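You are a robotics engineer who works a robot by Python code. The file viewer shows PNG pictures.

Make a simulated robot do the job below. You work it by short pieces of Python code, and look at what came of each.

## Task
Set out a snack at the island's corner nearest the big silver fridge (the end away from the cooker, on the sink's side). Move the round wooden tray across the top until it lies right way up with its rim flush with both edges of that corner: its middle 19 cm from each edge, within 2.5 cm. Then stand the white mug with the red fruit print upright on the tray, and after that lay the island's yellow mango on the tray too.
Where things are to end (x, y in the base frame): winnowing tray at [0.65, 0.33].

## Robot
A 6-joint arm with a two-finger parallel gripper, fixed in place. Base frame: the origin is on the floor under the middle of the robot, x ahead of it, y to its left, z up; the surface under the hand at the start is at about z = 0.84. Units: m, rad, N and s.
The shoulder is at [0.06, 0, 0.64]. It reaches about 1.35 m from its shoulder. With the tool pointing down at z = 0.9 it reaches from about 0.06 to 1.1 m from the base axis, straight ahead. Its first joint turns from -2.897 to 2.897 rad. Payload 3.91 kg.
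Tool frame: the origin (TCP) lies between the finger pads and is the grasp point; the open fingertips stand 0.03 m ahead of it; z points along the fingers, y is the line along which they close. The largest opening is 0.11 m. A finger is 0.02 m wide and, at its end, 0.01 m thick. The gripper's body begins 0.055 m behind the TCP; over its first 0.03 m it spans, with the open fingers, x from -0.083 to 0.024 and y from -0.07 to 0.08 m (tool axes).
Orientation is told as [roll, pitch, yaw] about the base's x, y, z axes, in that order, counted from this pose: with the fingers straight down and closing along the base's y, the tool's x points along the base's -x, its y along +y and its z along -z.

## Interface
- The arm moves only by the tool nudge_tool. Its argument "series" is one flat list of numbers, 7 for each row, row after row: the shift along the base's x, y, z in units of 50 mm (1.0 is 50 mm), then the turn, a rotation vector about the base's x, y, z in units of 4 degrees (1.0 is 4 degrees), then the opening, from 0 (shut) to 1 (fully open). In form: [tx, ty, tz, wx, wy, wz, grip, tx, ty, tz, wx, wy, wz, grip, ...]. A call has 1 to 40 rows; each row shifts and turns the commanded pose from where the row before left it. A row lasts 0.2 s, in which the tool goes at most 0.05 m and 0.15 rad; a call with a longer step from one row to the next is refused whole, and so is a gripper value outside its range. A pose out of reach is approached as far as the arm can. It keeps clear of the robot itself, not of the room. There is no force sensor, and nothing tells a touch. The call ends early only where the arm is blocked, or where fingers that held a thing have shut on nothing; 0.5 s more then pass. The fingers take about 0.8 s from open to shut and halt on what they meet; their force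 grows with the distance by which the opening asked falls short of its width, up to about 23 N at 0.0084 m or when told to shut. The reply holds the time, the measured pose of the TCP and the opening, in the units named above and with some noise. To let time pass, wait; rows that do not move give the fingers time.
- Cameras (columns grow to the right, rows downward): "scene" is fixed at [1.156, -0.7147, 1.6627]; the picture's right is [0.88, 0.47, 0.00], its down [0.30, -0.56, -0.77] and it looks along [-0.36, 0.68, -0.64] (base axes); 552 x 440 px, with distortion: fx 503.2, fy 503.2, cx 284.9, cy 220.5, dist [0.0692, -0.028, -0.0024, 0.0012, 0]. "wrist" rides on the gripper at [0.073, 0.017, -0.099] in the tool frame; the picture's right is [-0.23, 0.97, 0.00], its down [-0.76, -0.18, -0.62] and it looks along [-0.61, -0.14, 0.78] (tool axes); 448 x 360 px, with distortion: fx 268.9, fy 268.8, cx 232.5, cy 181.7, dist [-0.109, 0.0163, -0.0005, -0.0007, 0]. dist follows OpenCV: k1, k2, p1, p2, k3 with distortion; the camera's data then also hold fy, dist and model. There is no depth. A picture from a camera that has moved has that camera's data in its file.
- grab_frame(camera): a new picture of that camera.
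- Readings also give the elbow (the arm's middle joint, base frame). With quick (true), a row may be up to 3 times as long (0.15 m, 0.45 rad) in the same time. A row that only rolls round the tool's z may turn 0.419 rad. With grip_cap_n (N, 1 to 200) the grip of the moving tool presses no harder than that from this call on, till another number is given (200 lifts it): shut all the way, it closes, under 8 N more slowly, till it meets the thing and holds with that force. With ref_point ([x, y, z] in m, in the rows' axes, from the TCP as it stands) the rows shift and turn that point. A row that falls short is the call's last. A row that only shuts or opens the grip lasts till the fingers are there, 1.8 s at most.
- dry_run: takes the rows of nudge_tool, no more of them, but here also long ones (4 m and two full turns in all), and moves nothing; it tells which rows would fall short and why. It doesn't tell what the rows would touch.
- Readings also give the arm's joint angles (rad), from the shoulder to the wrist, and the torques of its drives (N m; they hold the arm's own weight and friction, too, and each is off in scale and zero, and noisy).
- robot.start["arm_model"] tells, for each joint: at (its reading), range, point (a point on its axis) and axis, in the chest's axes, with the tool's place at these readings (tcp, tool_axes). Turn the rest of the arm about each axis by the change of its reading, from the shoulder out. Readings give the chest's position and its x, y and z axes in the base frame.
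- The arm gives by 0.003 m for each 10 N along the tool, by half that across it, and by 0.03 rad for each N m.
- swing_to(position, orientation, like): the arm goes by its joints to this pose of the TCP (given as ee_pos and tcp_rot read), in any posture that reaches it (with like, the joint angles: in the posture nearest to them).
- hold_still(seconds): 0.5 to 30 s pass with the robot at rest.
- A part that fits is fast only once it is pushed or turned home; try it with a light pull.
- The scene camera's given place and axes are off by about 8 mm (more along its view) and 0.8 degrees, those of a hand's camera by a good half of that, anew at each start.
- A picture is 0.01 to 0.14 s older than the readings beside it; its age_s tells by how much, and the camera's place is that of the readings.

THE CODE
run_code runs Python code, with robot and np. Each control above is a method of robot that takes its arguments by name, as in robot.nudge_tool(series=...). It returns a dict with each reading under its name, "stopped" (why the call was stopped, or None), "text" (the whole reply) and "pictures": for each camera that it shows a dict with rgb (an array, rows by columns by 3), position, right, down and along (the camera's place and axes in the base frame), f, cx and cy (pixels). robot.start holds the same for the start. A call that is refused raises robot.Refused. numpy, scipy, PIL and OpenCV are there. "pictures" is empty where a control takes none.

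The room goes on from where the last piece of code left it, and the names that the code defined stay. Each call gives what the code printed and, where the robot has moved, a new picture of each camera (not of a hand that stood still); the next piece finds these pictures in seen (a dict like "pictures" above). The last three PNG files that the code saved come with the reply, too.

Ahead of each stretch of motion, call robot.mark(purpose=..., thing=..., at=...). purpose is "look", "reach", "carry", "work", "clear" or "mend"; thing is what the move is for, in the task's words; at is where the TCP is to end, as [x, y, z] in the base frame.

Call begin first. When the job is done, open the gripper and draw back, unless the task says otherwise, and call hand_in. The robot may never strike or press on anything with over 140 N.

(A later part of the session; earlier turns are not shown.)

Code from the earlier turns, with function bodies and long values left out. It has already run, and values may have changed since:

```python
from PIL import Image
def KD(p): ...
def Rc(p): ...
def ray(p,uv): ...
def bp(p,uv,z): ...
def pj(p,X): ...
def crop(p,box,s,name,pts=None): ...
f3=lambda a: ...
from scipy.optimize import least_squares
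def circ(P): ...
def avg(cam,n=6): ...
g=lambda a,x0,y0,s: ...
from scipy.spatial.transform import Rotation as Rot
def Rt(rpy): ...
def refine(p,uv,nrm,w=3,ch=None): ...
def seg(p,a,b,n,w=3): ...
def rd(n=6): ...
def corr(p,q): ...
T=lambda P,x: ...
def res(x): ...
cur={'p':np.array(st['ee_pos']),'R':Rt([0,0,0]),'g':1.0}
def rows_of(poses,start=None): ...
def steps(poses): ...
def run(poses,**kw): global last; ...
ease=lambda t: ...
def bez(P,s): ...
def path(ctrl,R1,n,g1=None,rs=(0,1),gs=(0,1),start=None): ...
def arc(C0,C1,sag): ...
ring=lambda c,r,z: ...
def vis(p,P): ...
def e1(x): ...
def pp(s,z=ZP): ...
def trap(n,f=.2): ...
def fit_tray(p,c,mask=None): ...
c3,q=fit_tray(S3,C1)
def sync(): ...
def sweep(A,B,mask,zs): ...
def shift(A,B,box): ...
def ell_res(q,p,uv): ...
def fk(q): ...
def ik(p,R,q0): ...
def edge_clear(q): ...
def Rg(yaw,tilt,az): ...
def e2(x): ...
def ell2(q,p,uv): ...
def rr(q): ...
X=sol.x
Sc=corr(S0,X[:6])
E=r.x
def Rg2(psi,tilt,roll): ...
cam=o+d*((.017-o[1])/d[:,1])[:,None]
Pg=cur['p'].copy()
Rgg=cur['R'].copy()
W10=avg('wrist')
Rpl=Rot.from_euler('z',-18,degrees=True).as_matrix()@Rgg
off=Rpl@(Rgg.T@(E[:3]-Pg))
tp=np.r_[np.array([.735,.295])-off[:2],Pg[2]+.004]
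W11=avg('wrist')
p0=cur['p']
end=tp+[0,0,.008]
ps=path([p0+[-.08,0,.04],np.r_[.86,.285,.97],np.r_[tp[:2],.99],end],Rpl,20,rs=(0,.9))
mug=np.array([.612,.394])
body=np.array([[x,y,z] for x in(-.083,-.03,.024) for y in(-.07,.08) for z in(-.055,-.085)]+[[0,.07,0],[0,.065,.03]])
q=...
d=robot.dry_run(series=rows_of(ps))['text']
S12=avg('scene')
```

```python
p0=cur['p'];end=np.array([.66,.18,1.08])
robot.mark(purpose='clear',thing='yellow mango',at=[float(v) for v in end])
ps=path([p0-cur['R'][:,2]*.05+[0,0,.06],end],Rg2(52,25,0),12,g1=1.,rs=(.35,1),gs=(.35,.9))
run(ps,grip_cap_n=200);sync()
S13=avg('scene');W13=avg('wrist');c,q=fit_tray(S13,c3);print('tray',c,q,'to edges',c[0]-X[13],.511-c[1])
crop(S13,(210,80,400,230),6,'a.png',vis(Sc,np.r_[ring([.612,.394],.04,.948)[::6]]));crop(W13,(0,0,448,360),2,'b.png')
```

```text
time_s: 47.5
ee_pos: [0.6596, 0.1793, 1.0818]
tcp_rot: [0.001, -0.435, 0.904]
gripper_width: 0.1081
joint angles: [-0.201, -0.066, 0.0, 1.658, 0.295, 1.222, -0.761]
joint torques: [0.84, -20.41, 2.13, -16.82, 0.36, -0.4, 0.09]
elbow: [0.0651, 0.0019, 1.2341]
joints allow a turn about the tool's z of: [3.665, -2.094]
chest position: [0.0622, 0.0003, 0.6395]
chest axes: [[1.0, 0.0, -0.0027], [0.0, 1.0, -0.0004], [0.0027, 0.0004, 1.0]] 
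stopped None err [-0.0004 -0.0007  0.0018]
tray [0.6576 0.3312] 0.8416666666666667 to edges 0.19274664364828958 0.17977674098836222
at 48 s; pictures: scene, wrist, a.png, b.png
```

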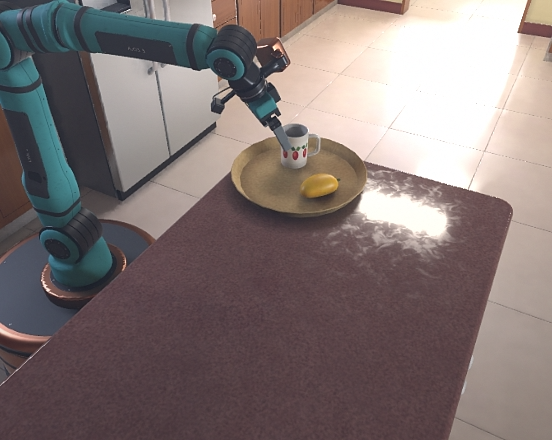

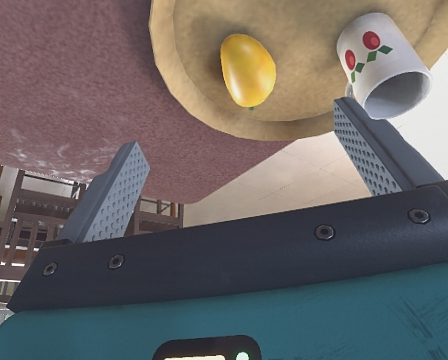

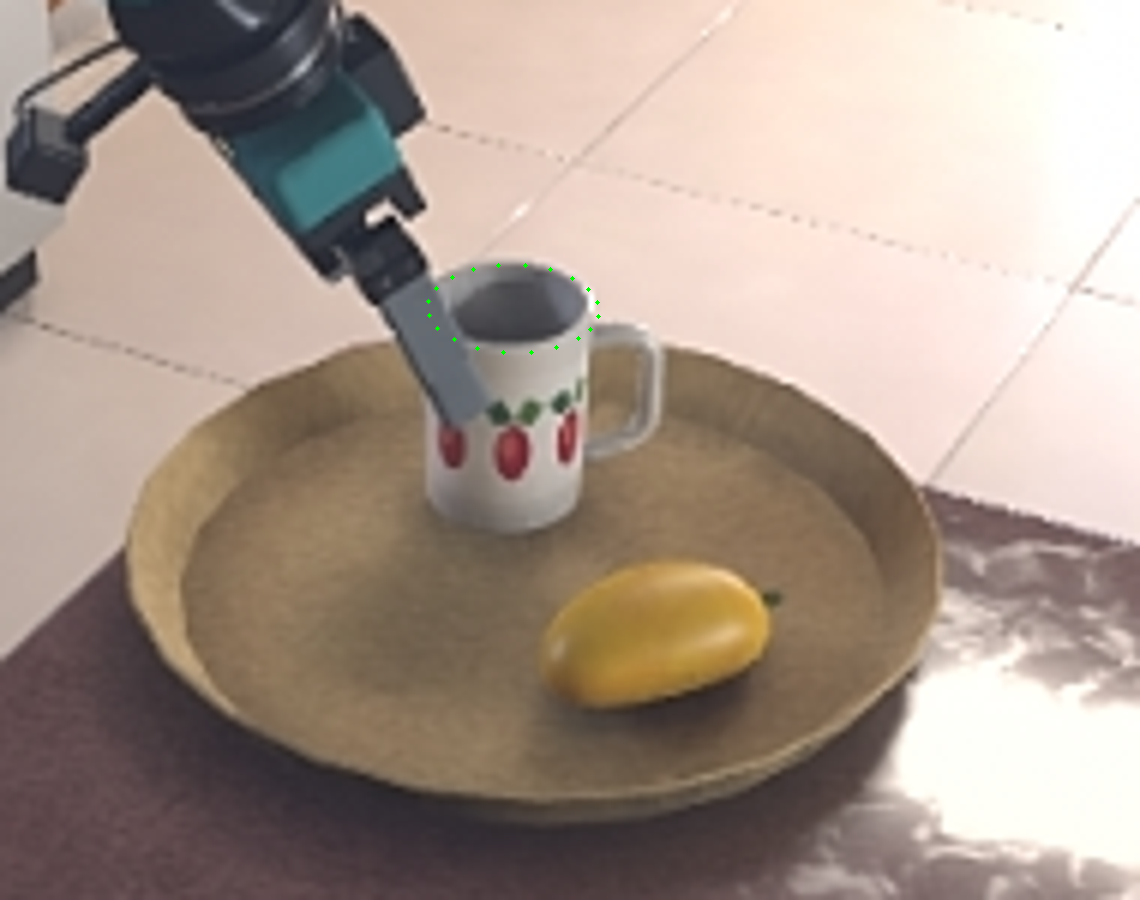

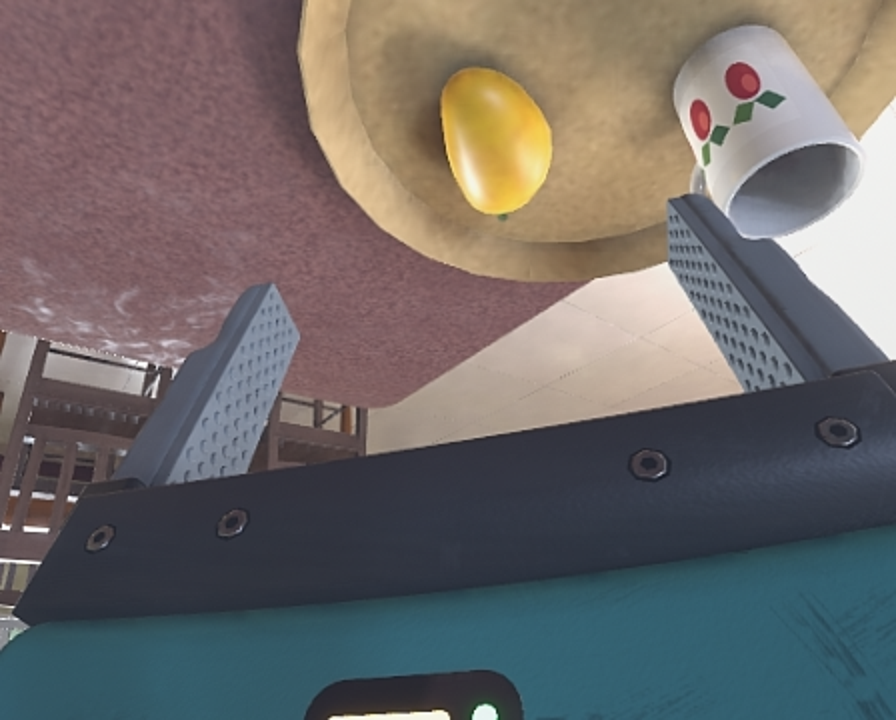

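```python
w=corr(W13,X[6:12]);print('tray by wrist',fit_w:=least_squares(lambda q:np.linalg.norm(bp(w,g([[298,55],[311,130],[343,190],[386,233],[436,262],[487,277],[540,282],[640,269]],0,0,2),X[12]+X[20]-.001)[:,:2]-q,axis=1)-.19,c).x)
print('far edge',bp(w,g([[575,291],[520,325],[460,362]],0,0,2),X[12]-.002)[:,1])
W14=avg('wrist');print('mango shift px',shift(W13,W14,(210,25,285,115)))
```

```text
tray by wrist [0.6622 0.3305]
far edge [0.5119 0.511  0.5097]
mango shift px [-0.0052 -0.0021]
at 48 s; pictures: none, as the robot has not moved
```

Request:
hand_in()

```text
Handed in.
```

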